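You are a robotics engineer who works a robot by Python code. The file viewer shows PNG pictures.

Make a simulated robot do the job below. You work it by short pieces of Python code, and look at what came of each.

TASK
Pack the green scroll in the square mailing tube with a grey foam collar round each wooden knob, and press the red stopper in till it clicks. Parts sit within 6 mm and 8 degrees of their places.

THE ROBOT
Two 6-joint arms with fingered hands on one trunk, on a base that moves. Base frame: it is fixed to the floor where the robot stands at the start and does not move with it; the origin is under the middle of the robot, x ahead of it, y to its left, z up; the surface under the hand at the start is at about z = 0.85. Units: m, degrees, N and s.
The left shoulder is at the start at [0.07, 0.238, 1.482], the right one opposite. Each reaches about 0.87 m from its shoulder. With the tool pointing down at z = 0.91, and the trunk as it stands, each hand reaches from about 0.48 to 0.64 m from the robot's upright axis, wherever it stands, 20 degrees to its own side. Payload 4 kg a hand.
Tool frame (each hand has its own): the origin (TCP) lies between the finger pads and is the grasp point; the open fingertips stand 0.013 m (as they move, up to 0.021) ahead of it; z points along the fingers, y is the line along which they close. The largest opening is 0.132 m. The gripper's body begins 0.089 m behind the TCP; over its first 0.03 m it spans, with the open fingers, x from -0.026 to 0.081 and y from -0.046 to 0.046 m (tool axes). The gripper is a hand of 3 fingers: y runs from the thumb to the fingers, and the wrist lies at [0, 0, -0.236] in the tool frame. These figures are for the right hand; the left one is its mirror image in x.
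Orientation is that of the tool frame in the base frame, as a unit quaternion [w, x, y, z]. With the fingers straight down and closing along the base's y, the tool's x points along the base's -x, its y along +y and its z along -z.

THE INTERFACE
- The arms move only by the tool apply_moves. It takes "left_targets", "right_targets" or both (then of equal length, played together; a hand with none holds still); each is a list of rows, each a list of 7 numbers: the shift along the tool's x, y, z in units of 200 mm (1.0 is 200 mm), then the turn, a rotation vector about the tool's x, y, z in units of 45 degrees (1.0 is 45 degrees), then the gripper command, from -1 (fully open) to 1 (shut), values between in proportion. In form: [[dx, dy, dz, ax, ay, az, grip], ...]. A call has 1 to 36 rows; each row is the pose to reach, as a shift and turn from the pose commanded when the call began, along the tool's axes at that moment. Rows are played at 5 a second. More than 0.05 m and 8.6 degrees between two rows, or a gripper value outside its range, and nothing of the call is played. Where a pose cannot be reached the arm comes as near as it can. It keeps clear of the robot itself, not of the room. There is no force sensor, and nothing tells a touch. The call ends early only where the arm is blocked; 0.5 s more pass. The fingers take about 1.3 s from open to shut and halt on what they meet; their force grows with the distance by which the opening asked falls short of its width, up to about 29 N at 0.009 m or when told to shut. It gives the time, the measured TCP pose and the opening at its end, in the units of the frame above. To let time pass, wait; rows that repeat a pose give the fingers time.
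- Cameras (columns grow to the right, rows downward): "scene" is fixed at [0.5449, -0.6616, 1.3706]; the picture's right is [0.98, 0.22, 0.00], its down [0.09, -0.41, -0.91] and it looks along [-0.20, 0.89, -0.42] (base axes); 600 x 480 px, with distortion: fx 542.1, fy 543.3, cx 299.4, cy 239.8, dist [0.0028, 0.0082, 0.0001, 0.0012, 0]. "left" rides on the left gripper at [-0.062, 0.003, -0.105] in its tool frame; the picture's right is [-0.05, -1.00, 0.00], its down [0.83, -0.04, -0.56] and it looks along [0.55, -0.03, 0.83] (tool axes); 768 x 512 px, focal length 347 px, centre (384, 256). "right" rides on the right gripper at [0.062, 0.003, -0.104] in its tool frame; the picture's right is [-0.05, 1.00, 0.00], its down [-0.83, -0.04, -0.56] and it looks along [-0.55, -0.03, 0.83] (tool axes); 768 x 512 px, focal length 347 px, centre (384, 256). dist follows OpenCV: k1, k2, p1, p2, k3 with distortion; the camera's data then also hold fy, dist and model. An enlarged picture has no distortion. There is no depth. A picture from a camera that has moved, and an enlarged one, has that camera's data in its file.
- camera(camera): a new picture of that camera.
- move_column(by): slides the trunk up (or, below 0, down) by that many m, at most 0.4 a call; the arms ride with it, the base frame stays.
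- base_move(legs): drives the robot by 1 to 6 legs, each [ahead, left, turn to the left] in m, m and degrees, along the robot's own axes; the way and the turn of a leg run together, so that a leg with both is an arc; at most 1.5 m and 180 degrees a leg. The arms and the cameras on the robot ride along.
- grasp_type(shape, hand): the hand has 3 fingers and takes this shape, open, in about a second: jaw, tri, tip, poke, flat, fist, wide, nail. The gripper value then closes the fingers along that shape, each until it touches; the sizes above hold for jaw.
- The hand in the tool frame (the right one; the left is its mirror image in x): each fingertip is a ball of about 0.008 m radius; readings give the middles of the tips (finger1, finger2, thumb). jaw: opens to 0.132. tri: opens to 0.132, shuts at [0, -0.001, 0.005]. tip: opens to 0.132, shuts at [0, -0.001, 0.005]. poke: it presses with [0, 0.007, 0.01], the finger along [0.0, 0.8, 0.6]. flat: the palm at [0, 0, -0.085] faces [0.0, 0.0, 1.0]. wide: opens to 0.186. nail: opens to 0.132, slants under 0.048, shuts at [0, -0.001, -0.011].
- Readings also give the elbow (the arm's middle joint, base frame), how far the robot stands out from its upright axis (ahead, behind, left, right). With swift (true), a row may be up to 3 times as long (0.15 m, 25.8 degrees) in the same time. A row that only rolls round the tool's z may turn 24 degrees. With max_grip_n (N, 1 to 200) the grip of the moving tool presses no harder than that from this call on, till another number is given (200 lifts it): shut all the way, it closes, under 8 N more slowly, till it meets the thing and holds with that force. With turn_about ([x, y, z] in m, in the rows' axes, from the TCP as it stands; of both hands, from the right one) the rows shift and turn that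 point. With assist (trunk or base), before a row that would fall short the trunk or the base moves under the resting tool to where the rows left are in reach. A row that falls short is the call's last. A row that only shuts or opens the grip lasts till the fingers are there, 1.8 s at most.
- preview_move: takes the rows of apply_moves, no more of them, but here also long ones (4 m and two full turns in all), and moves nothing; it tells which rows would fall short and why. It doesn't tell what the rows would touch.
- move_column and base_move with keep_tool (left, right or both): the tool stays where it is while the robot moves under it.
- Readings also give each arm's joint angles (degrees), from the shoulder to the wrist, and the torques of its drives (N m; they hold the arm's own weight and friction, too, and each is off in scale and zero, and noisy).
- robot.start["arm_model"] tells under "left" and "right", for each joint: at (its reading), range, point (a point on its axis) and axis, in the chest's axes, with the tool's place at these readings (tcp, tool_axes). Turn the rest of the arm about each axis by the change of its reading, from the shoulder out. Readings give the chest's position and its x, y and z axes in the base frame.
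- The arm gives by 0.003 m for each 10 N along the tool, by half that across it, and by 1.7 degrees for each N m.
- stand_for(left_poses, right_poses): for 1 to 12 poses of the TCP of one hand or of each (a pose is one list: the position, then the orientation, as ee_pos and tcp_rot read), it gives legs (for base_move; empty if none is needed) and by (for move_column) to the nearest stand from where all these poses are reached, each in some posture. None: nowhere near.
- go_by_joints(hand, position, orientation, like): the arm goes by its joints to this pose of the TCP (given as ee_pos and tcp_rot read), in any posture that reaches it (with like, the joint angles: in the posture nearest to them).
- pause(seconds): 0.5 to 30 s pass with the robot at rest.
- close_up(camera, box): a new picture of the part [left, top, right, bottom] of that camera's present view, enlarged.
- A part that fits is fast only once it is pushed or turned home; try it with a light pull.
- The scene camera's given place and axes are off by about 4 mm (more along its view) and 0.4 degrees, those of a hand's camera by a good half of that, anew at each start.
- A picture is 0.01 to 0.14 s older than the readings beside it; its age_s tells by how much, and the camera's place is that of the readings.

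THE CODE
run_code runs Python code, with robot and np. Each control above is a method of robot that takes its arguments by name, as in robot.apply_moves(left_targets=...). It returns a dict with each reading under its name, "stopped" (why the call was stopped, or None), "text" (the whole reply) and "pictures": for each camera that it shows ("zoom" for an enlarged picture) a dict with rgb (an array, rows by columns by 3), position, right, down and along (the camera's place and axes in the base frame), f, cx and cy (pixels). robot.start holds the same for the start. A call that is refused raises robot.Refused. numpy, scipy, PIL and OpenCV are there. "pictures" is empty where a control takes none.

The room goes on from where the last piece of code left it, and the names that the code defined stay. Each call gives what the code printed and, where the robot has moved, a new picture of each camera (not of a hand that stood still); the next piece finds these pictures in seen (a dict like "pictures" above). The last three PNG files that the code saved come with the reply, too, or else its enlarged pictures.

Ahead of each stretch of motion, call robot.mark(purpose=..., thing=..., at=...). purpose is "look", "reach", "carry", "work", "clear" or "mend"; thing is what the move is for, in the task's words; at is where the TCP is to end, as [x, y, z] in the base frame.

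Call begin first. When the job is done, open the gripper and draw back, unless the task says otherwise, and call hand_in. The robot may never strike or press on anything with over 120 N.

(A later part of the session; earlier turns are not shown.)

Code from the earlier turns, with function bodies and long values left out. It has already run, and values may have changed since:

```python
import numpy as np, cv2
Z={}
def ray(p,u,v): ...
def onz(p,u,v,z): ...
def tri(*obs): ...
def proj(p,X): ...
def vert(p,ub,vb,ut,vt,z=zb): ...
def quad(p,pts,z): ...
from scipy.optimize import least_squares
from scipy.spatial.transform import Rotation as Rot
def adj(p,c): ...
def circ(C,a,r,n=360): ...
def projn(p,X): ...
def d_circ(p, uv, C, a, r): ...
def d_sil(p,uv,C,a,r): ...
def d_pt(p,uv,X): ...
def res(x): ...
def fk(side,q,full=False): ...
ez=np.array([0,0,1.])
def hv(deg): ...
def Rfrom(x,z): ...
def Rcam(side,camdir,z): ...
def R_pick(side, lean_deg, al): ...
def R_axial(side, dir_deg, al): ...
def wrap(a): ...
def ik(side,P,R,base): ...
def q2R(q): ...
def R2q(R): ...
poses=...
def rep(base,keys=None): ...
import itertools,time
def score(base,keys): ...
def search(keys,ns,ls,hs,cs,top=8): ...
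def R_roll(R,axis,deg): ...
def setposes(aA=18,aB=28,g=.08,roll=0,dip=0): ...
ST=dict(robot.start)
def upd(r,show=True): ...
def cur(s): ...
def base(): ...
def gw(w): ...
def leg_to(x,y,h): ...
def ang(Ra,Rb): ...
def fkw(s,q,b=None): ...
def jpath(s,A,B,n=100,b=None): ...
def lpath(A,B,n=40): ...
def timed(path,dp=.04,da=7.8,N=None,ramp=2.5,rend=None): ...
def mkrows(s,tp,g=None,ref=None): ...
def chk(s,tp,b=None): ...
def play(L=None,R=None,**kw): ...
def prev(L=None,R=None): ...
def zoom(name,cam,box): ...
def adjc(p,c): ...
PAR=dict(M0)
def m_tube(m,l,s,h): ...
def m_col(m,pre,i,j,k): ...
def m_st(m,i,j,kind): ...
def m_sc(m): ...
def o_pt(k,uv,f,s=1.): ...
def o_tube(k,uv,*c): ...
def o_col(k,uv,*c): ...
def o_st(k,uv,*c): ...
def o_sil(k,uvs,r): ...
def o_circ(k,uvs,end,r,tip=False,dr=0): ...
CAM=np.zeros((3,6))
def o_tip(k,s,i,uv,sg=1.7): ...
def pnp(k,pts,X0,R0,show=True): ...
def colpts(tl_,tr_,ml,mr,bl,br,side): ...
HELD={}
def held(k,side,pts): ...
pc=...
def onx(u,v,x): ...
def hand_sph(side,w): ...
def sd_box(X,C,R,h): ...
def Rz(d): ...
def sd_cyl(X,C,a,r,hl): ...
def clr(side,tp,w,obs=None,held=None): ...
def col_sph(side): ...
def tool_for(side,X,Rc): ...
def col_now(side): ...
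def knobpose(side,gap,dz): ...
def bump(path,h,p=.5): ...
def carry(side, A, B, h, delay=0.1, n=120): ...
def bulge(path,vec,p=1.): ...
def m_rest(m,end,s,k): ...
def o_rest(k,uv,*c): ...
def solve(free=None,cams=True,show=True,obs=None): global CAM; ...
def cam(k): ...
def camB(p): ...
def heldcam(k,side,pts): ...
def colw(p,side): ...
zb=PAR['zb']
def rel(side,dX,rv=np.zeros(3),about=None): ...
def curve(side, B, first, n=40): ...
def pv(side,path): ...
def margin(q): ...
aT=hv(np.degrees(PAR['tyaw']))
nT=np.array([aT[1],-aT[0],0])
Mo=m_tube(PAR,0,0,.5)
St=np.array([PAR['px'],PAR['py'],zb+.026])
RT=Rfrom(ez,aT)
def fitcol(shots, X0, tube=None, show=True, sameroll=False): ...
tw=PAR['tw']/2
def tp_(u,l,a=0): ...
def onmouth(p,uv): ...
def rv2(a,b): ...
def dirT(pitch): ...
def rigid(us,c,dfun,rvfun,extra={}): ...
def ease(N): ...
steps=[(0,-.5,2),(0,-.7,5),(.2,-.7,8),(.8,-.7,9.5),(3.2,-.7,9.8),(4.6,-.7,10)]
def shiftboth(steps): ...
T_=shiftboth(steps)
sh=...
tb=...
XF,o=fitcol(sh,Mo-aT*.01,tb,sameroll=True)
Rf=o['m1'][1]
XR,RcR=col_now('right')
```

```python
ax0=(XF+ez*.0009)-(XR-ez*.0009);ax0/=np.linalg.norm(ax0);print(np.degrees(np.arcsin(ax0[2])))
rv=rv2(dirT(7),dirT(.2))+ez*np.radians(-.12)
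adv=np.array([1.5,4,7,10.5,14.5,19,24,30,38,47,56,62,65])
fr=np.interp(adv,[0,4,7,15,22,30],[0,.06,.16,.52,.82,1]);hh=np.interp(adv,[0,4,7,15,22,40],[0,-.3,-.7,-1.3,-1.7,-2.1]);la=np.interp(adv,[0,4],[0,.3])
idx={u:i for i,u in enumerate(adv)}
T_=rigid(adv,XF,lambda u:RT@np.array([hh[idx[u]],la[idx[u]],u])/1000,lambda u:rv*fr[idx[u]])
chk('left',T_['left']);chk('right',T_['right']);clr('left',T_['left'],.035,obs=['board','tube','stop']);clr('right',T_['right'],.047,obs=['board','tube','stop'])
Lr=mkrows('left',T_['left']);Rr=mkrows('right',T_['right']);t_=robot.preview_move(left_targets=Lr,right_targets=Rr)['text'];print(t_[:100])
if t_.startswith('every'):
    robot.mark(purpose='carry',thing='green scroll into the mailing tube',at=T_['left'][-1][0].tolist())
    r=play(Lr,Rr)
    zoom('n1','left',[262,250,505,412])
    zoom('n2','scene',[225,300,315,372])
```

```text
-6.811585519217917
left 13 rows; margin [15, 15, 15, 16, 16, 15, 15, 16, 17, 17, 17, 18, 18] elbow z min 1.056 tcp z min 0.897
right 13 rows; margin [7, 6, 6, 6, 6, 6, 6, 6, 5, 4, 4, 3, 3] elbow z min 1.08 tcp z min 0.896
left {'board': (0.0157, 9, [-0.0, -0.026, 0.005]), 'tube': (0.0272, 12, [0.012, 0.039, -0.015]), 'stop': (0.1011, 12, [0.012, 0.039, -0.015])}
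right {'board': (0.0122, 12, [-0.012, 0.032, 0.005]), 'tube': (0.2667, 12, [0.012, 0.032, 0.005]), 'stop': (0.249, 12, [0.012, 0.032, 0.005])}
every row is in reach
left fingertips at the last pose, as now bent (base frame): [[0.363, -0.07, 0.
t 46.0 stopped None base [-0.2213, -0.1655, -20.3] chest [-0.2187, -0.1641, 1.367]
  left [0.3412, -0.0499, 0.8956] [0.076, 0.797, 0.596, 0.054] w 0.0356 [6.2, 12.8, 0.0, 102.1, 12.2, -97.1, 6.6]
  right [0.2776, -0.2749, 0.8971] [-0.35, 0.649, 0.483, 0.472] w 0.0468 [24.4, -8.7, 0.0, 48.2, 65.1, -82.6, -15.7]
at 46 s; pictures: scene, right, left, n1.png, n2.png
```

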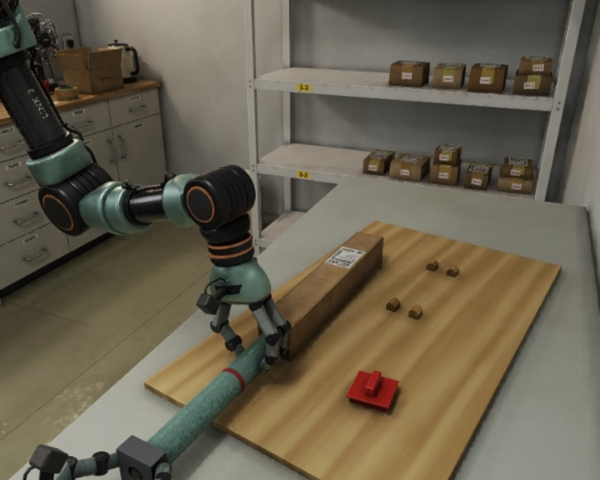

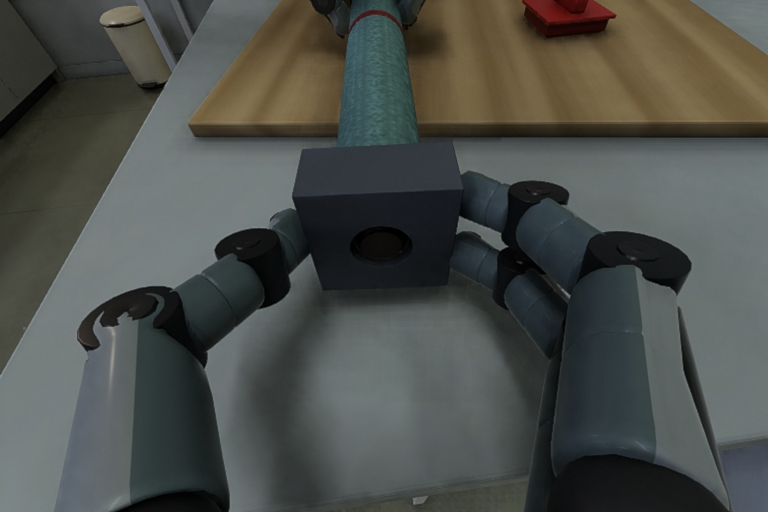

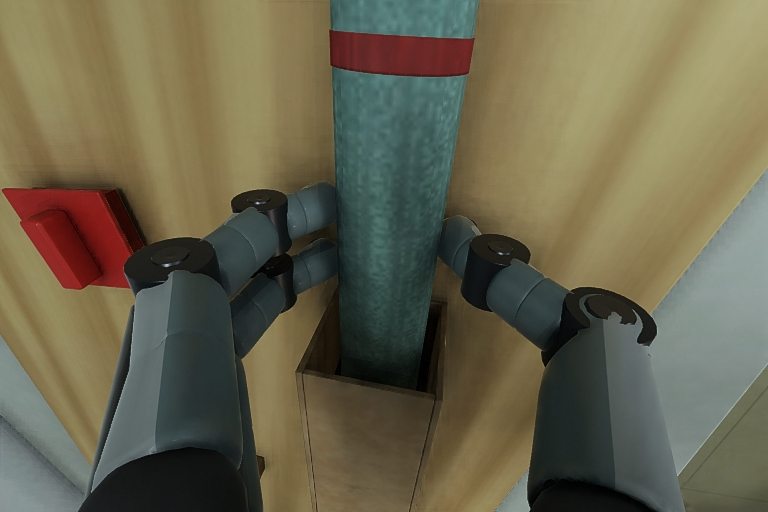

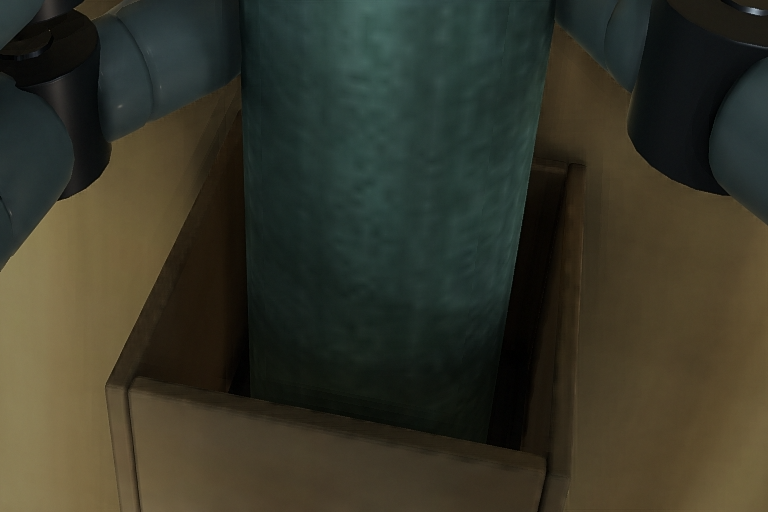

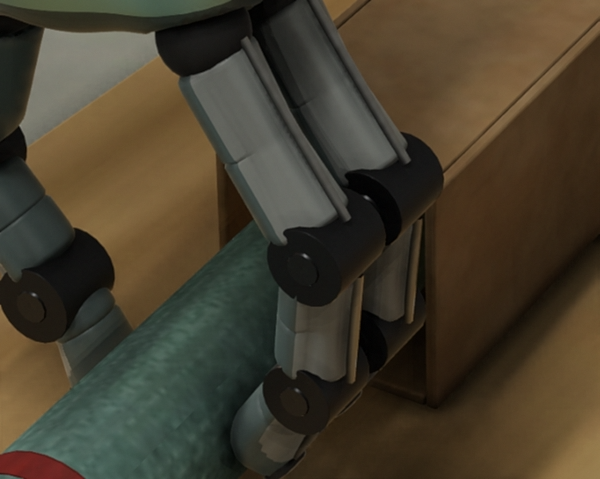

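```python
PRn,RRn=cur('right')
poses['now']=('right',PRn,RRn);poses['rear1']=('right',PRn+aT*.272,RRn)
poses['tubef']=('left',Mo+aT*.25,R_roll(R_pick('left',253.3,0),aT,-5));poses['tubefup']=('left',Mo+aT*.25+ez*.06,R_roll(R_pick('left',253.3,0),aT,-5))
poses['stop']=('right',St,R_pick('right',79.5,12));poses['stopup']=('right',St+ez*.06,R_pick('right',79.5,12))
poses['stopin']=('right',Mo-aT*.008,R_axial('right',73.3,12))
keys=['now','rear1','tubef','tubefup','stop','stopup','stopin']
b0=base();out=[]
for x,y,h in itertools.product(np.arange(-.22,-.02,.02),np.arange(-.18,.08,.02),np.arange(0,26,5)):
    for c in(b0[3],):
        b=(round(x,3),round(y,3),int(h),round(c,3));out.append((round(score(b,keys),1),b))
out.sort(key=lambda t:-t[0]);print(out[:14])
rep(out[0][1],keys)
```

```text
[(np.float64(8.5), (np.float64(-0.12), np.float64(-0.14), 25, -0.114)), (np.float64(8.1), (np.float64(-0.12), np.float64(-0.12), 20, -0.114)), (np.float64(6.8), (np.float64(-0.1), np.float64(-0.16), 25, -0.114)), (np.float64(6.4), (np.float64(-0.12), np.float64(-0.08), 15, -0.114)), (np.float64(6.4), (np.float64(-0.1), np.float64(-0.14), 25, -0.114)), (np.float64(6.1), (np.float64(-0.12), np.float64(-0.1), 20, -0.114)), (np.float64(5.8), (np.float64(-0.12), np.float64(-0.12), 25, -0.114)), (np.float64(5.6), (np.float64(-0.1), np.float64(-0.18), 25, -0.114)), (np.float64(5.5), (np.float64(-0.14), np.float64(-0.08), 20, -0.114)), (np.float64(4.6), (np.float64(-0.12), np.float64(-0.06), 15, -0.114)), (np.float64(4.6), (np.float64(-0.1), np.float64(-0.12), 20, -0.114)), (np.float64(4.5), (np.float64(-0.1), np.float64(-0.1), 20, -0.114)), (np.float64(4.3), (np.float64(-0.1), np.float64(-0.14), 20, -0.114)), (np.float64(4.2), (np.float64(-0.12), np.float64(-0.16), 25, -0.114))]
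base (np.float64(-0.12), np.float64(-0.14), 25, -0.114)
   rear1 [([-13, 3, 0, 94, -104, 48, -175], -3), ([-13, 3, 0, 94, 76, -48, 5], 13)] [ 0.01 -0.36  1.05]
   stop [([49, -8, 0, 35, 166, 93, -138], -2), ([49, -8, 0, 35, -14, -93, 42], 12)] [ 0.26 -0.18  1.18]
   stopin [([-12, 3, 0, 87, -90, 47, 172], 0), ([-12, 3, 0, 87, 90, -47, -8], 13)] [ 0.02 -0.36  1.05]
   tubef [([54, -11, 0, 27, 176, 77, 148], -12), ([54, -11, 0, 27, -4, -77, -32], 11)] [0.11 0.16 1.21]
   now [([-46, 46, 0, 98, -29, 41, 139], 20), ([-46, 46, 0, 98, 151, -41, -41], 13)] [ 0.01 -0.59  1.19]
   tubefup [([50, -12, 0, 44, 175, 91, 147], -11), ([50, -12, 0, 44, -5, -91, -33], 8)] [0.1  0.16 1.19]
   stopup [([47, -9, 0, 49, 165, 105, -141], -1), ([47, -9, 0, 49, -15, -105, 39], 10)] [ 0.25 -0.18  1.17]
at 46 s; pictures: none, as the robot has not moved
```

```python
P3=(-.118,-.10,18.)
for u in np.linspace(0,1,6):
    b=tuple(np.array(b0[:3])*(1-u)+np.array(P3)*u)+(b0[3],);r_=ik('right',PRn,RRn,b);print(r_[0][1].round(),round(margin(r_[0][1])),r_[1].round(2))
rep(P3+(b0[3],),keys)
pp=dict(position=np.array([.2442,-.3846,.9005])+q2R([-0.346,0.652,0.476,0.478])@pc['position'],**{k:q2R([-0.346,0.652,0.476,0.478])@pc[k] for k in('right','down','along')},f=347.1,cx=384,cy=256)
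print('leg',onz(pp,414,452,0),'base corner',onz(pp,270,380,.25),onz(pp,250,511,.25))
P,R=cur('left')
tl=[(P,R),(P+ez*.002,R)]+timed(lpath((P+ez*.002,R),(P+ez*.07+aT*.012,R)),N=5)
ws=[.055,.07,.078]+[.082]*4
chk('left',tl);clr('left',tl,ws,obs=['tube'])
robot.mark(purpose='clear',thing='green scroll',at=tl[-1][0].tolist())
r=play(mkrows('left',tl,[gw(w) for w in ws]))
```

```text
[ 25.  -9.   0.  47.  65. -82. -16.] 3 [-0.07 -0.42  1.09]
[ 14.   0.   0.  64.  73. -83. -10.] 11 [-0.08 -0.42  1.06]
[  4.  11.   0.  76.  84. -78.  -7.] 21 [-0.09 -0.44  1.05]
[ -8.  22.   0.  85.  98. -70.  -8.] 33 [-0.09 -0.48  1.07]
[-22.  34.   0.  90. 116. -59. -15.] 44 [-0.07 -0.53  1.11]
[-39.  46.   0.  94. 141. -49. -32.] 23 [-0.02 -0.56  1.17]
base (-0.118, -0.1, 18.0, -0.1140000000000001)
   rear1 [([-10, 2, 0, 92, -104, 54, -177], -5), ([-10, 2, 0, 92, 76, -54, 3], 12)] [-0.   -0.32  1.05]
   stop [([52, -12, 0, 29, 163, 89, -141], 1), ([52, -12, 0, 29, -17, -89, 39], 9)] [ 0.25 -0.16  1.2 ]
   stopin [([-9, 2, 0, 85, -93, 54, 172], 0), ([-9, 2, 0, 85, 87, -54, -8], 13)] [ 0.   -0.32  1.05]
   tubef [([39, -8, 0, 53, 176, 89, 150], -12), ([39, -8, 0, 53, -4, -89, -30], 8)] [0.1  0.17 1.14]
   now [([-39, 46, 0, 94, -39, 49, 148], 24), ([-39, 46, 0, 94, 141, -49, -32], 23)] [-0.02 -0.56  1.17]
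   tubefup [([40, -9, 0, 63, 176, 99, 150], -12), ([40, -9, 0, 63, -4, -99, -30], 7)] [0.1  0.17 1.15]
   stopup [([49, -13, 0, 45, 162, 102, -144], 2), ([49, -13, 0, 45, -18, -102, 36], 7)] [ 0.24 -0.16  1.18]
leg [ 0.3016 -0.3187  0.    ] base corner [ 0.0395 -0.1248  0.25  ] [-0.0226 -0.345   0.25  ]
left 7 rows; margin [18, 18, 17, 14, 10, 8, 7] elbow z min 1.061 tcp z min 0.896
left {'tube': (0.028, 0, [0.012, 0.047, -0.015])}
t 48.7 stopped None base [-0.2213, -0.1655, -20.3] chest [-0.2189, -0.1643, 1.367]
  left [0.3464, -0.0398, 0.966] [0.076, 0.797, 0.596, 0.055] w 0.0789 [10.1, 17.9, 0.0, 109.9, 18.2, -108.2, 10.1]
  right [0.2774, -0.2749, 0.8972] [-0.35, 0.649, 0.483, 0.472] w 0.0468 [24.4, -8.7, 0.0, 48.2, 65.1, -82.6, -15.7]
at 49 s; pictures: scene, left
```

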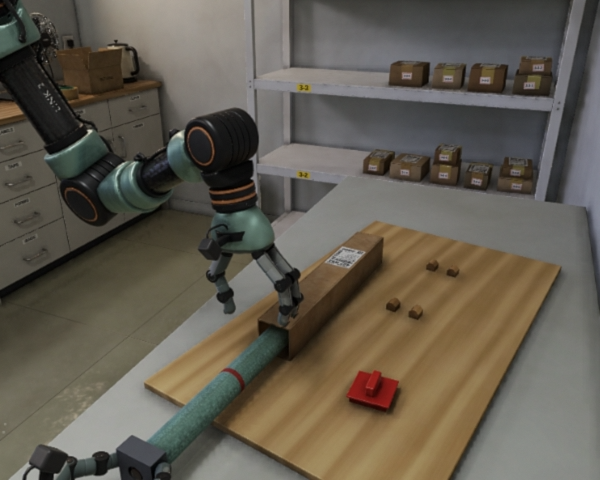

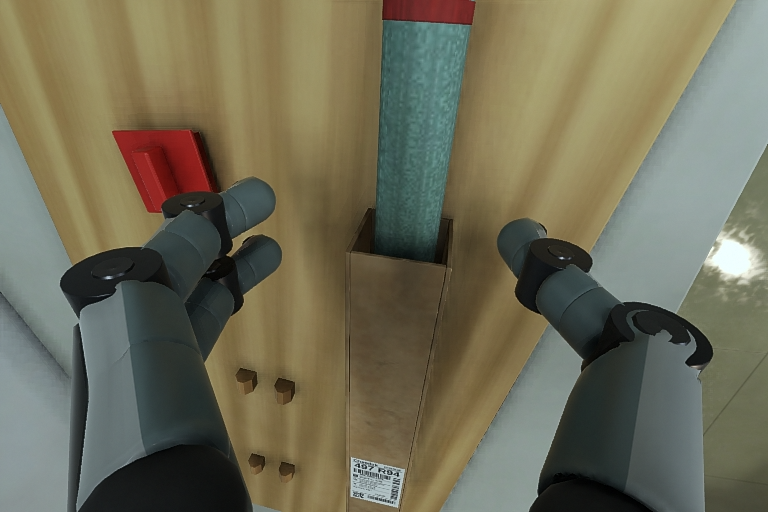

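```python
lg=leg_to(*P3);print(lg)
robot.mark(purpose='reach',thing='mailing tube',at=(Mo+aT*.25+ez*.07).tolist())
r=upd(robot.base_move(legs=[lg],keep_tool='right'))
P,R=cur('right');print('right moved',RT.T@(P-PRn)*1000,np.degrees(RT.T@Rot.from_matrix(R@RRn.T).as_rotvec()))
zoom('o1','right',[258,0,558,297])
zoom('o2','scene',[225,300,315,372])
```

```text
[0.10388806086184857, 0.06883447621771559, 38.3]
t 54.9 stopped None base [-0.1224, -0.0987, 18.3] chest [-0.1196, -0.0991, 1.3666]
  left [0.2447, 0.3539, 0.9661] [0.053, 0.554, 0.827, 0.078] w 0.0789 [10.3, 17.8, 0.0, 109.5, 18.1, -108.1, 10.0]
  right [0.2766, -0.2716, 0.8965] [-0.35, 0.647, 0.487, 0.471] w 0.0467 [-39.1, 45.9, 0.0, 93.9, 141.2, -49.0, -33.2]
right moved [-0.6    -1.9048  2.8743] [ 0.4483 -0.1277 -0.241 ]
at 55 s; pictures: scene, right, left, o1.png, o2.png
```

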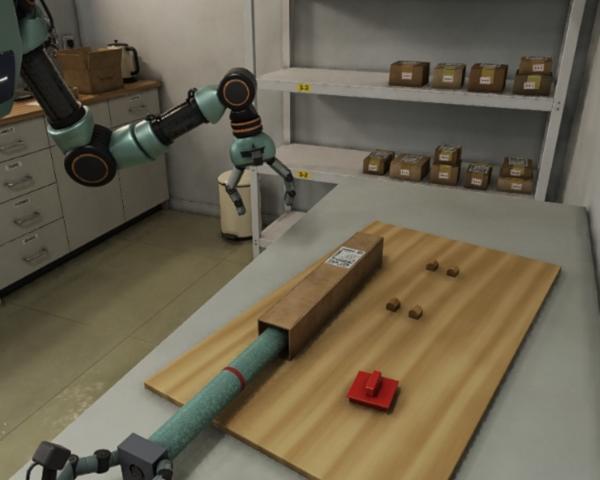

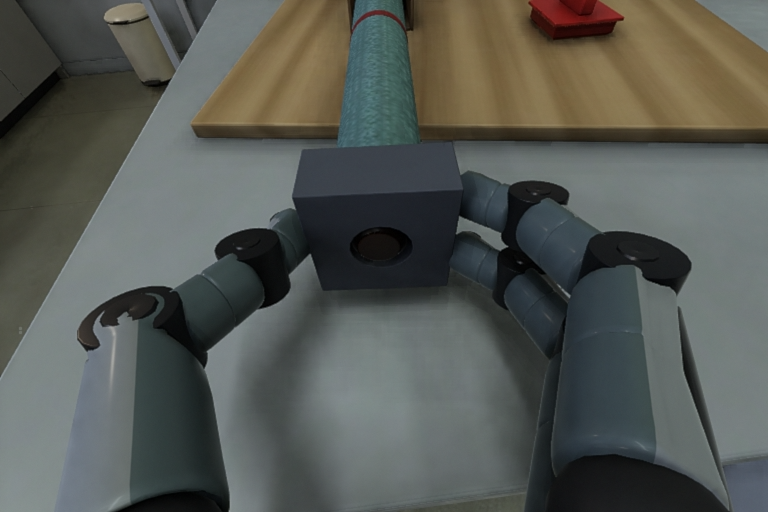

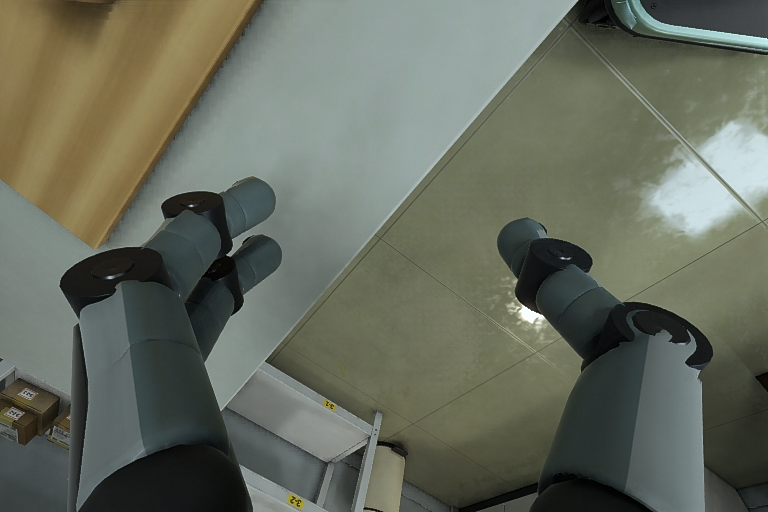

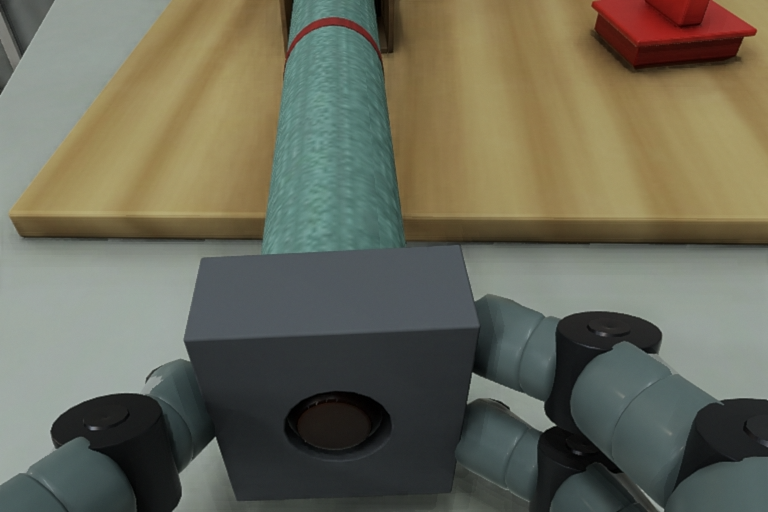

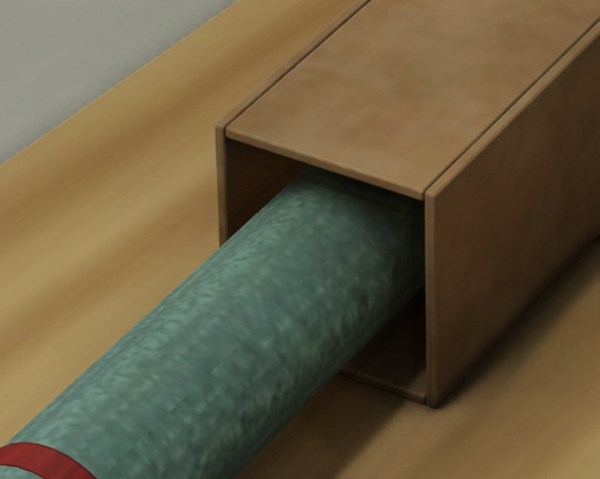

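```python
RLt=R_pick('left',np.degrees(PAR['tyaw'])+180,0)
gT=(Mo+aT*.245-RLt@[0,-.0005,.0043],RLt)
A=cur('left');n=100;jp=lpath(A,gT,n);pl=[]
for u,(P,R) in zip(np.linspace(0,1,n),jp):
    uh=min(1,u/.86);v=np.sin(uh*np.pi/2);w_=np.clip((u-.55)/.45,0,1)**2
    Pp=A[0]+(gT[0]-A[0])*np.array([v,v,w_]);pl.append((Pp,jp[int(v*(n-1))][1]))
tl=timed(pl,dp=.035,rend=3.5);ws=[.079]+[.09]*(len(tl)-3)+[.085,.078]
chk('left',tl);clr('left',tl,ws,obs=['board','tube','rests'])
Lr=mkrows('left',tl,[gw(w) for w in ws]);t_=robot.preview_move(left_targets=Lr)['text'];print(t_[:100])
if t_.startswith('every'):
    robot.mark(purpose='reach',thing='mailing tube',at=gT[0].tolist())
    r=play(Lr);P,R=cur('left');print('err',RT.T@(P-gT[0])*1000,np.degrees(RT.T@Rot.from_matrix(R@RLt.T).as_rotvec()))
```

```text
left 12 rows; margin [6, 5, 4, 4, 5, 7, 7, 7, 8, 8, 8, 9] elbow z min 1.072 tcp z min 0.896
left {'board': (0.0202, 11, [-0.012, 0.047, 0.005]), 'tube': (0.0098, 11, [-0.0, -0.047, 0.005]), 'rests': (0.0424, 10, [-0.012, 0.054, -0.005])}
every row is in reach
left fingertips at the last pose, as now bent (base frame): [[0.47, 0.207, 0.8
t 58.5 stopped None base [-0.1224, -0.0988, 18.3] chest [-0.1185, -0.0997, 1.3666]
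  left [0.4268, 0.2328, 0.8966] [0.001, 0.802, 0.597, 0.0] w 0.0779 [43.2, -9.8, 0.0, 47.7, -6.9, -91.1, -28.4]
  right [0.2771, -0.2715, 0.8955] [-0.35, 0.647, 0.487, 0.471] w 0.0467 [-39.2, 45.9, 0.0, 93.9, 141.3, -48.9, -33.4]
err [ 0.2428 -1.983   1.6388] [ 0.0013 -0.0684 -0.0919]
at 59 s; pictures: scene, left
```

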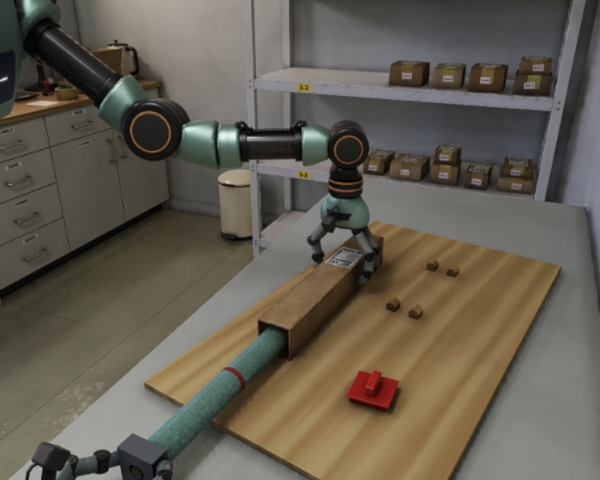

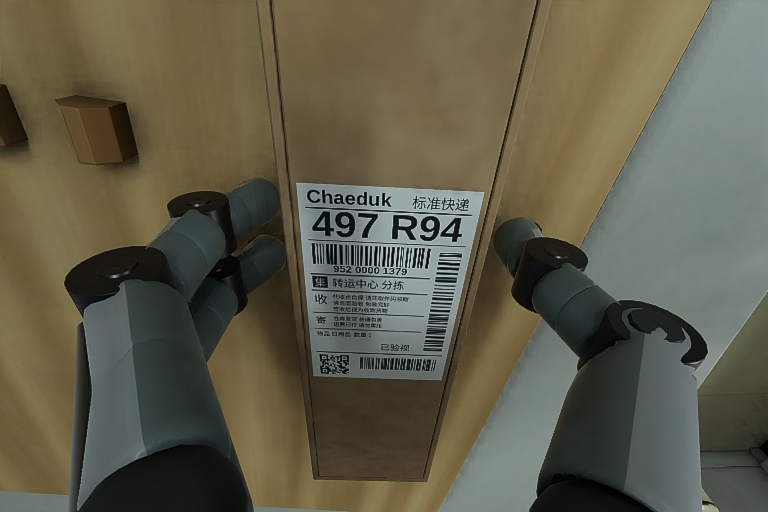

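```python
pcL=dict(position=np.array([-.0626,.0033,-.1038]),right=np.array([-.0518,-.9987,0]),down=np.array([.8310,-.0432,-.5546]),along=np.array([.5546,-.0290,.8316]),f=347.1,cx=384,cy=256)
pcR=dict(position=np.array([.0624,.0031,-.1048]),right=np.array([-.0527,.9986,0]),down=np.array([-.8307,-.0438,-.5550]),along=np.array([-.5550,-.0293,.8313]),f=347.1,cx=384,cy=256)
pL=adjc(pcL,CAM[2]);zt=-(zb+.0573-.8966)
E=[onz(pL,*uv,zt) for uv in[(257,0),(312,479),(551,0),(428,481)]];print(np.array(E))
yl=np.interp(0,[E[0][0],E[1][0]],[E[0][1],E[1][1]]);yr=np.interp(0,[E[2][0],E[3][0]],[E[2][1],E[3][1]]);off=(yl+yr)/2+.0005;print(yl,yr,off)
P,R=cur('left');off=np.clip(off,-.003,.003)
tl=[(P+R[:,1]*off,R)]*2
robot.mark(purpose='reach',thing='mailing tube',at=tl[-1][0].tolist())
r=play(mkrows('left',tl,[gw(.07),1.]),max_grip_n=18);print(ST['left_fingertips'])
zoom('p2','scene',[225,300,315,372])
zoom('p3','scene',[100,416,180,480])
```

```text
[[-0.0682  0.0297 -0.0241]
 [ 0.1263  0.0316 -0.0241]
 [-0.0712 -0.0268 -0.0241]
 [ 0.126  -0.0271 -0.0241]]
0.03037440502439731 -0.026878996469002252 0.002247704277697529
t 60.2 stopped None base [-0.1224, -0.0988, 18.3] chest [-0.1184, -0.0996, 1.3665]
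  left [0.4285, 0.2312, 0.8974] [0.001, 0.802, 0.597, 0.0] w 0.0521 [43.8, -9.9, 0.0, 46.4, -6.9, -90.5, -28.2]
  right [0.2772, -0.2714, 0.8955] [-0.35, 0.647, 0.487, 0.471] w 0.0467 [-39.3, 46.0, 0.0, 93.9, 141.4, -48.9, -33.4]
[[-0.0118, 0.0347, 0.0048], [0.0127, 0.0341, 0.005], [-0.0004, -0.0353, 0.0038]]
at 60 s; pictures: scene, left, p2.png, p3.png
```

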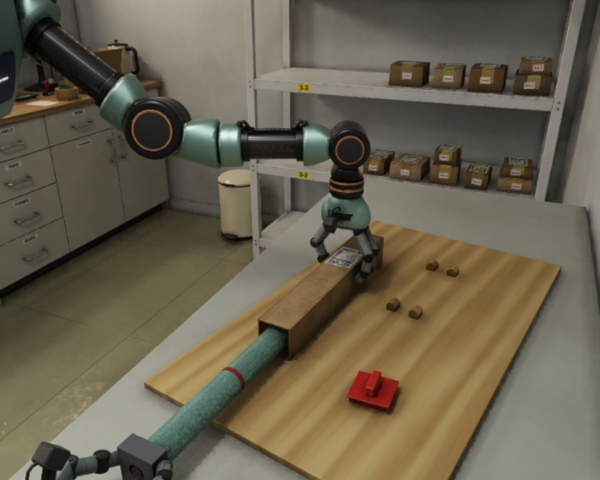

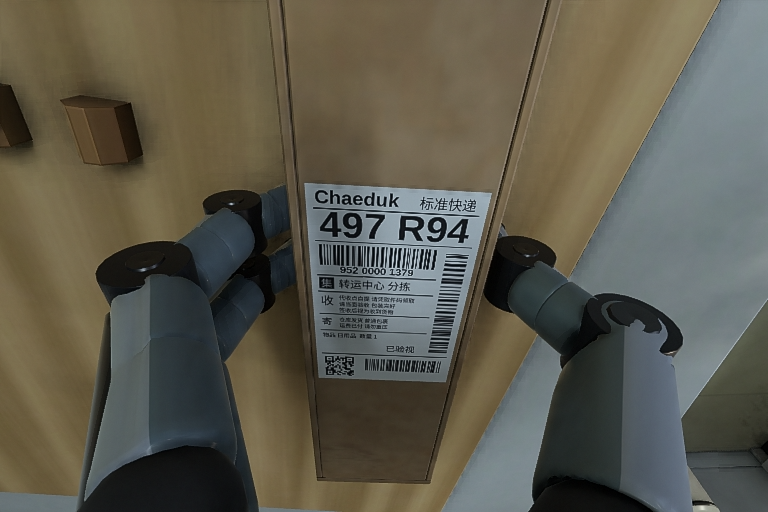

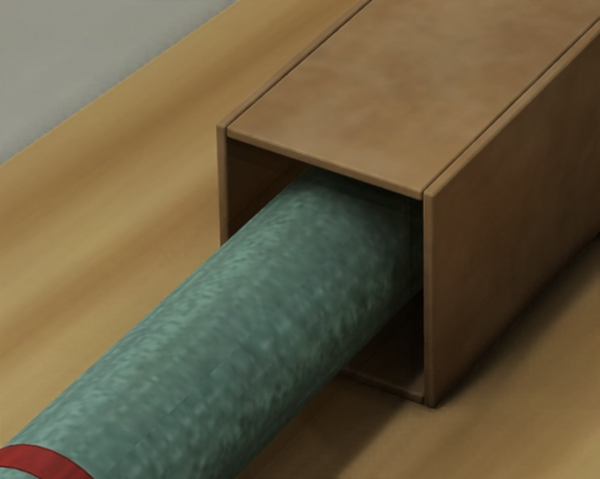

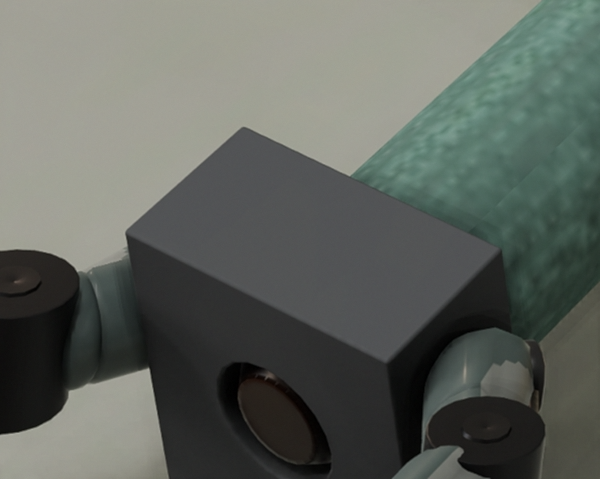

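```python
XR,RcR=col_now('right');print('rear',(RT.T@(XR-Mo)*1000).round(1),np.degrees(Rot.from_matrix(RT.T@RcR).as_rotvec()))
tgt=tool_for('right',tp_(-.0003,-.0005,-.0217),RT)
tr=timed(lpath(cur('right'),tgt),dp=.02,ramp=3,rend=4)
chk('right',tr);clr('right',tr,.047,obs=['board','tube','stop'])
Rr=mkrows('right',tr);t_=robot.preview_move(right_targets=Rr)['text'];print(t_[:100])
if t_.startswith('every'):
    robot.mark(purpose='carry',thing='green scroll into the mailing tube',at=tgt[0].tolist())
    r=play(None,Rr)
    zoom('q1','right',[250,60,500,227])
    zoom('q2','scene',[225,300,315,372])
```

```text
rear [   0.6   -1.5 -269.2] [ 0.6855 -0.217  -0.1068]
right 16 rows; margin [25, 28, 31, 34, 36, 38, 39, 35, 32, 29, 25, 22, 19, 17, 16, 16] elbow z min 1.048 tcp z min 0.895
right {'board': (0.0104, 13, [-0.012, 0.032, 0.005]), 'tube': (0.0161, 15, [0.012, 0.032, 0.005]), 'stop': (0.0797, 15, [-0.012, 0.058, -0.047])}
every row is in reach
right fingertips at the last pose, as now bent (base frame): [[0.38, -0.034, 0
t 63.7 stopped None base [-0.1224, -0.0988, 18.3] chest [-0.1177, -0.0985, 1.3667]
  left [0.427, 0.232, 0.8971] [0.001, 0.802, 0.597, 0.0] w 0.0521 [43.7, -9.9, 0.0, 46.7, -6.9, -90.6, -28.2]
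  right [0.3478, -0.0347, 0.8958] [-0.349, 0.65, 0.483, 0.472] w 0.0467 [-13.1, 5.7, 0.0, 94.1, 79.9, -53.4, 1.7]
at 64 s; pictures: scene, right, q1.png, q2.png
```

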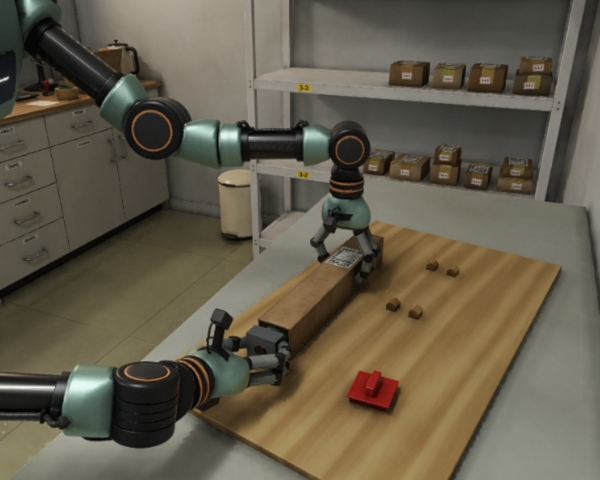

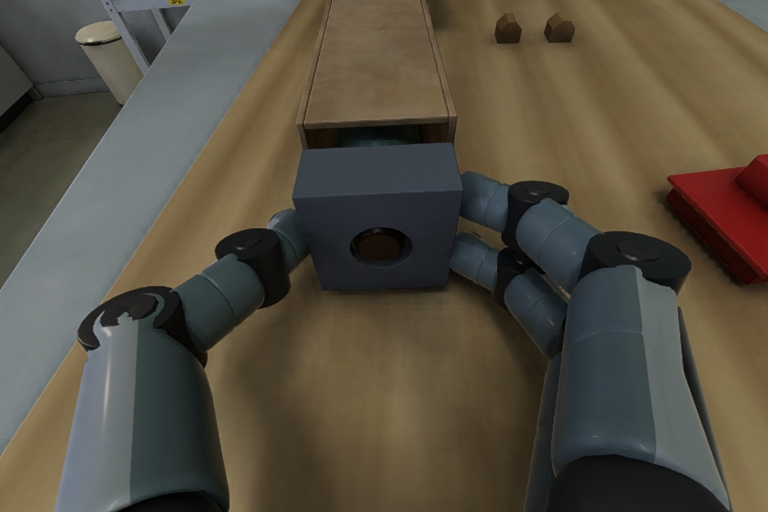

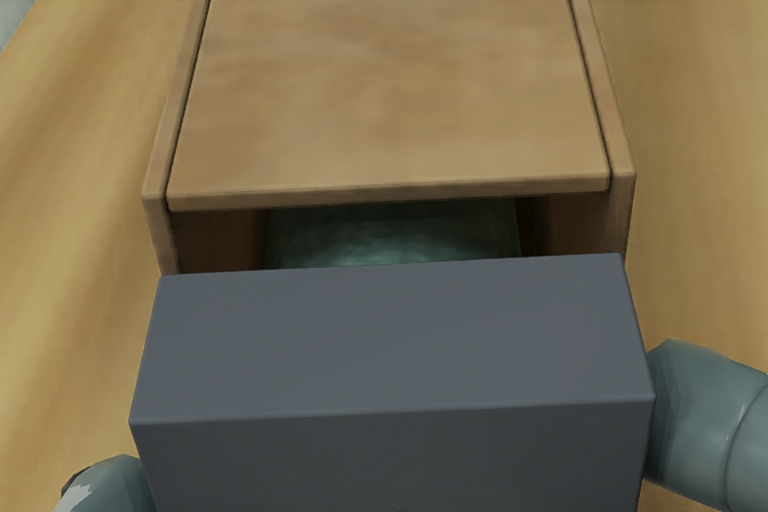

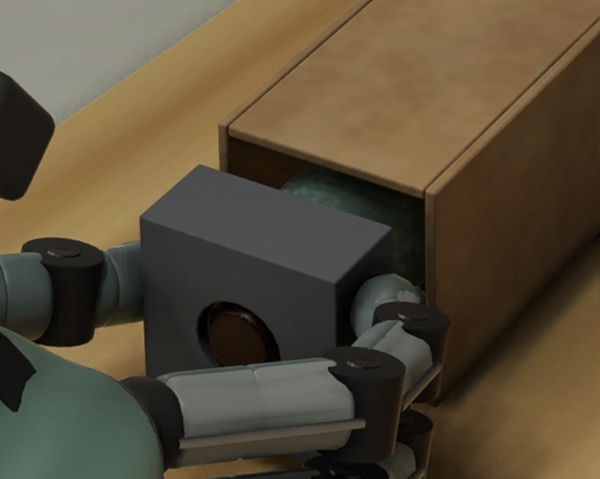

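```python
def upd_mouth(k,pts):
    global Mo
    p=cam(k)
    def f(x):return np.concatenate([d_pt(p,uv,tp_(u*tw,l*tw)+RT@[0,x[0],x[1]]) for uv,(u,l) in pts])
    s=least_squares(f,[0,0],x_scale=.001);print('mouth shift lat,along mm',s.x*1000,'res',(s.fun*1000).round(2));Mo=Mo+RT@[0,s.x[0],s.x[1]]
Mo0=Mo.copy()
upd_mouth('q2',[((219,124),(1,-1)),((436,193),(1,1)),((437,406),(-1,1))])
sh={'q2':[((200,165),(1,-1,1)),((140,217),(1,-1,-1)),((392,228),(1,1,1)),((335,284),(1,1,-1))],
'q1':[((161,277),(1,-1,1)),((620,253),(1,1,1)),((129,422),(1,-1,-1)),((656,398),(1,1,-1))]}
tb={'q2':[],'q1':[((141,196),tp_(tw,-tw)),((637,173),tp_(tw,tw))]}
X,o=fitcol(sh,Mo-aT*.02,tb,sameroll=True)
Rf=o['q1'][1]
for c in[(1,1,1),(1,-1,1),(-1,1,1),(-1,-1,1)]:print(c,(RT.T@(X+Rf@(np.array(c)*[.025,.025,.0117])-Mo)*1000).round(1))
XR,RcR=col_now('right');print('by TCP',(RT.T@(XR-Mo)*1000).round(1),np.degrees(Rot.from_matrix(RT.T@RcR).as_rotvec()))
XR,RcR=colw(cam('q1'),'right');print('by cam pose',(RT.T@(XR-Mo)*1000).round(1),np.degrees(Rot.from_matrix(RT.T@RcR).as_rotvec()))
XR,RcR=colw(o['q1'][0],'right');print('by fitted cam',(RT.T@(XR-Mo)*1000).round(1),np.degrees(Rot.from_matrix(RT.T@RcR).as_rotvec()))
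```

```text
mouth shift lat,along mm [-0.5688  1.169 ] res [-0.38 -0.16  0.08  0.01  0.3   0.11]
centre rel. mouth (up,lat,along) mm [  1.43   0.13 -24.76] yaw,pitch [-0.01 -0.05] roll [-0.06  0.  ] 
res [-0.3 -0.6  0.  -0.5  0.2 -0.9  0.5 -1.4  0.2  0.1  0.4  1.   0.4  0.5 -0.5  0.6 -0.8 -0.6  0.4 -1.5  0.2  1.8 -1.2  0.1  0.  -0.  -0.   0. ]
(1, 1, 1) [ 26.4  25.1 -13. ]
(1, -1, 1) [ 26.4 -24.9 -13. ]
(-1, 1, 1) [-23.6  25.2 -13.1]
(-1, -1, 1) [-23.6 -24.8 -13.1]
by TCP [  0.9  -1.1 -23.3] [ 0.1279 -0.1975  0.1006]
by cam pose [  2.4   0.1 -23. ] [ 0.3074 -0.0988  0.0784]
by fitted cam [  2.3   0.3 -25.1] [ 0.3069 -0.0839  0.0744]
at 64 s; pictures: none, as the robot has not moved
```

```python
c0=np.array([1.6,.15,-24.8]);Xc=tp_(*c0/1000)
way=[(1.0,-23,.6),(-.3,-19.5,1.8),(-1.2,-15.5,2.8),(-1.3,-12.5,3),(-1.0,-11.3,3),(.6,-11.0,3),(.9,-10,2.8),(.6,-8.5,1.8),(.1,-7.3,.6),(-.3,-6.8,0)]
tr=[rel('right',RT@(np.array([u,0,a])-c0)/1000,-nT*p,Xc) for u,a,p in way]
print((tr[3][1]@HELD['right'][1])[:,2])
chk('right',tr)
robot.mark(purpose='work',thing='rear grey foam collar into the mailing tube',at=tr[-1][0].tolist())
r=play(None,mkrows('right',tr))
zoom('r1','right',[250,100,500,267])
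zoom('r2','scene',[225,300,315,372])
```

```text
[ 0.2843  0.9571 -0.0558]
right 10 rows; margin [16, 15, 14, 14, 14, 13, 13, 13, 13, 13] elbow z min 1.047 tcp z min 0.893
t 66.1 stopped None base [-0.1224, -0.0988, 18.3] chest [-0.1177, -0.0983, 1.3667]
  left [0.427, 0.2321, 0.8971] [0.002, 0.802, 0.597, 0.0] w 0.0521 [43.7, -9.9, 0.0, 46.7, -6.9, -90.6, -28.2]
  right [0.3525, -0.0193, 0.8938] [-0.35, 0.647, 0.484, 0.474] w 0.0468 [-11.2, 3.2, 0.0, 92.0, 77.8, -53.6, 1.1]
at 66 s; pictures: scene, right, r1.png, r2.png
```

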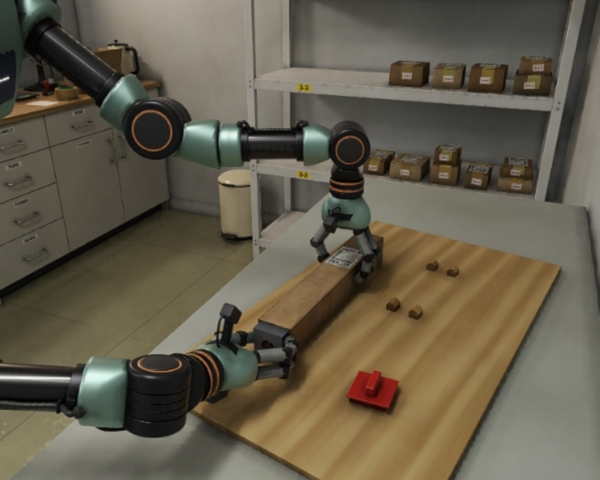

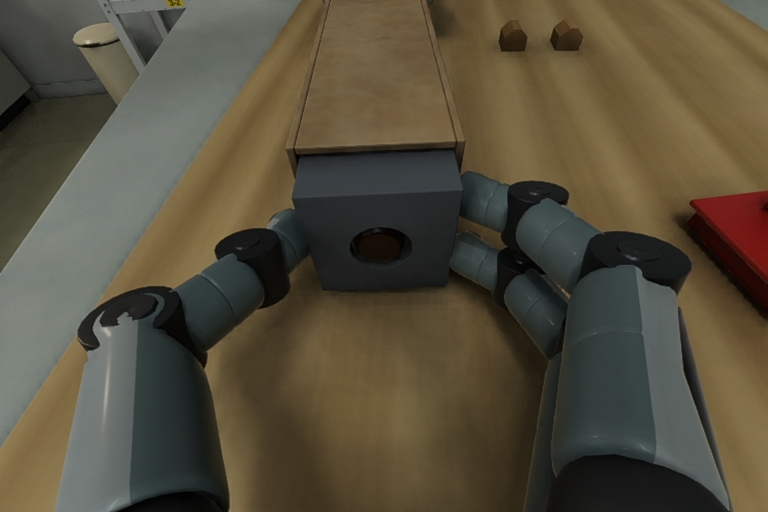

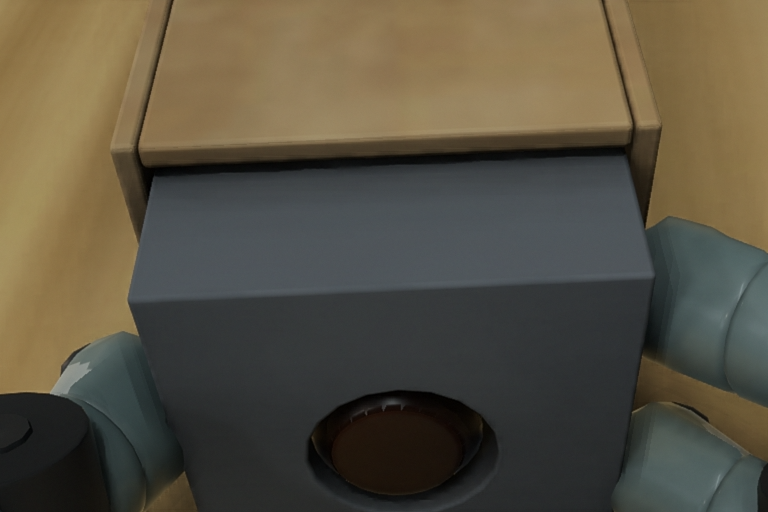

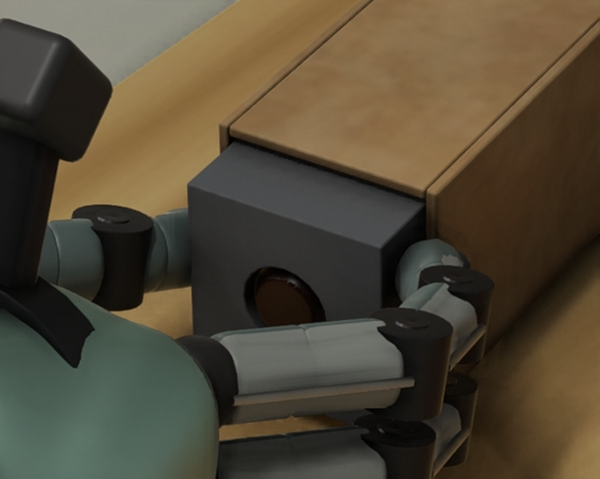

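```python
upd_mouth('r2',[((220,124),(1,-1)),((438,193),(1,1))])
p=cam('r1')
def f(x):
    q=adjc(Z['r1'],CAM[1]+x);X,Rc=colw(q,'right');r=[]
    for uv,Xw in[((110,152),tp_(tw,-tw)),((663,127),tp_(tw,tw))]:r+=d_pt(q,uv,Xw)
    for uv,c in[((188,185),(1,-1,-1)),((381,249),(1,1,-1))]:r+=d_pt(cam('r2'),uv,X+Rc@(np.array(c)*[.025,.025,.0117]))
    return np.r_[np.array(r)/.0002,x/np.array([.002]*3+[.002]*3)]
s=least_squares(f,np.zeros(6),x_scale=.001);X,Rc=colw(adjc(Z['r1'],CAM[1]+s.x),'right');print(s.fun.round(1))
print((RT.T@(X-Mo)*1000).round(1),np.degrees(Rot.from_matrix(RT.T@Rc).as_rotvec()))
print(proj(adjc(Z['r1'],CAM[1]+s.x),X+Rc@[.025,-.025,-.0117]),proj(adjc(Z['r1'],CAM[1]+s.x),X+Rc@[.025,.025,-.0117]))
print('TCP',(RT.T@(cur('right')[0]-Mo)*1000).round(1))
# finger joints at 35 mm
for uv,x in[((260,199),-.0215),((170,257),-.0225),((500,248),-.0105),((612,306),-.0115)]:
    o_,d_=ray(pL,*uv);print(o_+d_*(x-o_[0])/d_[0])
```

```text
mouth shift lat,along mm [0.488  0.1247] res [-0.13 -0.09  0.13  0.08]
[-0.5 -2.3 -0.3 -2.4 -0.1 -1.6  0.9 -3.   0.6  0.5 -0.7  0.6 -0.1  0.3]
[ 0.3  0.6 -7.5] [ 0.194   0.2273 -0.1834]
[129.7856 296.4963] [659.173  271.4806]
TCP [  1.7  -0.2 -17.5]
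[-0.0215  0.039  -0.0137]
[-0.0225  0.0483 -0.046 ]
[-0.0105 -0.0333 -0.0174]
[-0.0115 -0.0532 -0.0437]
at 66 s; pictures: none, as the robot has not moved
```

```python
P,R=cur('right')
way=[((0,0,0),.062),((0,0,-4),.064),((.5,0,-13),.064),((1,-1,-21),.062),((1.3,-2.3,-24),.058),((1.3,-2.3,-24),.004)]+[((1.3,-2.3,a),.004) for a in(-22,-17,-10,-3,4,10,13,14.1)]
tr=[(P+RT@np.array(v)/1000,R) for v,w in way]
robot.mark(purpose='work',thing='scroll and collars home into the mailing tube',at=tr[-1][0].tolist())
r=play(None,mkrows('right',tr,[gw(w) for v,w in way]))
zoom('s1','right',[250,150,520,330])
zoom('s2','scene',[225,300,315,372])
print(ST['right_fingertips'],'TCP',(RT.T@(cur('right')[0]-Mo)*1000).round(1))
```

```text
t 72.1 stopped None base [-0.1224, -0.0988, 18.3] chest [-0.1178, -0.0985, 1.3667]
  left [0.4283, 0.233, 0.8954] [0.001, 0.802, 0.597, 0.0] w 0.0518 [43.7, -9.8, 0.0, 46.6, -7.0, -90.5, -28.2]
  right [0.3539, -0.0037, 0.8959] [-0.349, 0.648, 0.483, 0.474] w 0.0037 [-10.3, 1.0, 0.0, 91.6, 75.4, -53.8, 1.6]
[[0.0122, 0.0095, 0.0049], [-0.0115, 0.0105, 0.005], [0.0001, -0.0114, 0.0041]] TCP [ 3.8 -3.4 -2.1]
at 72 s; pictures: scene, right, s1.png, s2.png
```

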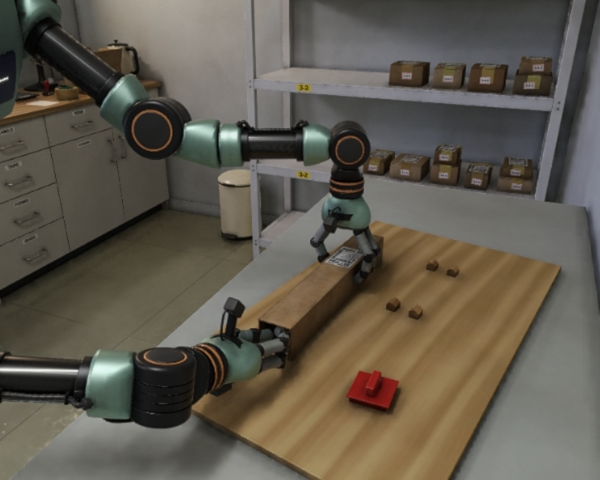

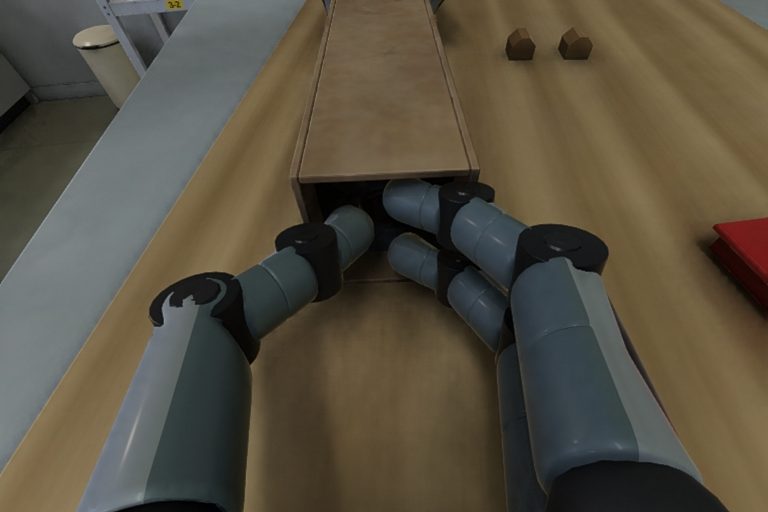

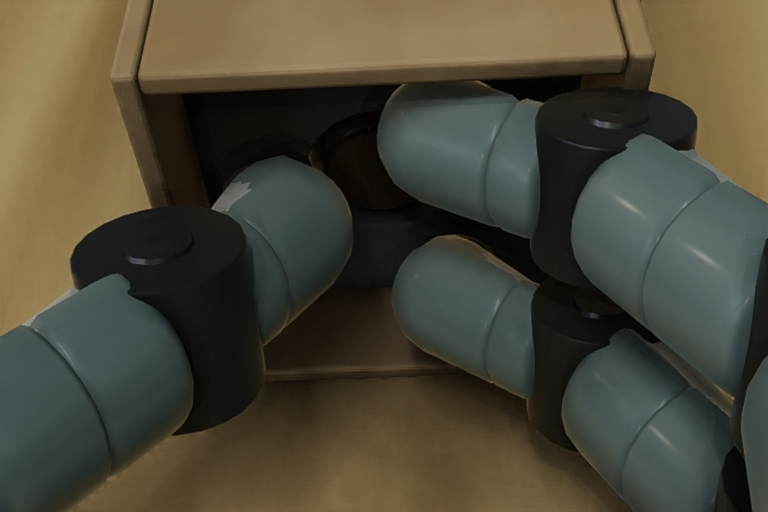

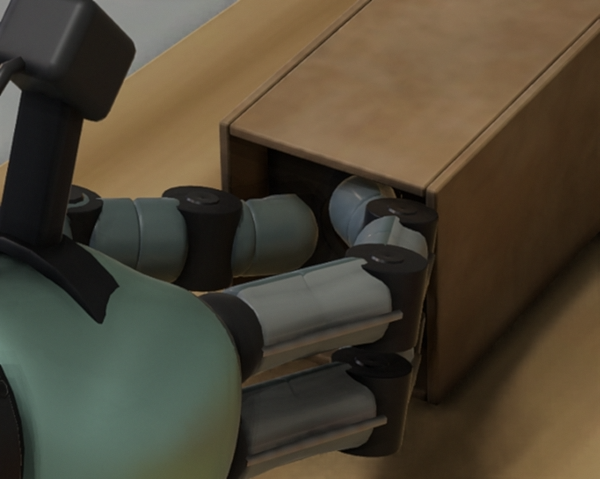

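```python
p=cam('s1')
def on_plane(p,uv,ax,val):
    o_,d=ray(p,*uv);n=RT[:,ax];return RT.T@(o_+d*((Mo+n*val-o_)@n)/(d@n)-Mo)*1000
print('floor: mouth edge',on_plane(p,(350,369),0,-.026),'collar foot',on_plane(p,(360,289),0,-.026))
alS=10
RS=R_pick('right',np.degrees(PAR['pyaw']),alS)
gS=(np.array([PAR['px'],PAR['py'],zb+.0231])-RS@[0,-.0005,.0047],RS)
A=cur('right');B=(gS[0]+ez*.028,RS);n=120;jp=lpath(A,B,n);pr=[]
for u in np.linspace(0,1,n):
    v=np.clip((u-.1)/.9,0,1);v=v*v*(3-2*v)*.5+v*.5;v*=min(1,v/.06)**.5 if v>0 else 0
    back=.042*np.sin(np.pi*u**.45);up=.03*np.sin(np.pi*np.clip((u-.07)/.93,0,1))
    pr.append((A[0]+(B[0]-A[0])*v-aT*back+ez*up,jp[int(round(v*(n-1)))][1]))
tr=timed(pr,dp=.03);ws=list(np.interp(range(len(tr)),[0,3,len(tr)-1],[.004,.004,.034]))
chk('right',tr);clr('right',tr[1:],ws[1:],obs=['board','tube','stop','rests'])
print([(RT.T@(t_[0]-Mo)*1000).round().tolist() for t_ in tr])
Rr=mkrows('right',tr,[gw(w) for w in ws]);t_=robot.preview_move(right_targets=Rr)['text'];print(t_[:200])
```

```text
floor: mouth edge [-26.      -7.9701   1.4369] collar foot [-26.      -6.4406  16.4832]
right 15 rows; margin [12, 15, 18, 18, 18, 16, 13, 10, 7, 5, 4, 5, 6, 8, 9] elbow z min 1.046 tcp z min 0.896
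right {'board': (0.0117, 0, [-0.012, 0.01, 0.005]), 'tube': (0.0093, 0, [0.012, 0.01, 0.005]), 'stop': (0.02, 12, [0.012, 0.024, 0.005]), 'rests': (0.1667, 13, [0.068, 0.015, -0.113])}
[[4.0, -3.0, -8.0], [4.0, -3.0, -25.0], [13.0, 1.0, -43.0], [23.0, 16.0, -45.0], [32.0, 32.0, -44.0], [38.0, 47.0, -41.0], [42.0, 63.0, -38.0], [45.0, 79.0, -35.0], [46.0, 94.0, -32.0], [46.0, 110.0, -28.0], [44.0, 125.0, -25.0], [40.0, 141.0, -20.0], [34.0, 155.0, -15.0], [29.0, 163.0, -12.0], [27.0, 165.0, -11.0]]
every row is in reach
right fingertips at the last pose, as now bent (base frame): [[0.525, -0.05, 0.911], [0.522, -0.073, 0.915], [0.503, -0.057, 0.914]]
at 72 s; pictures: scene
```

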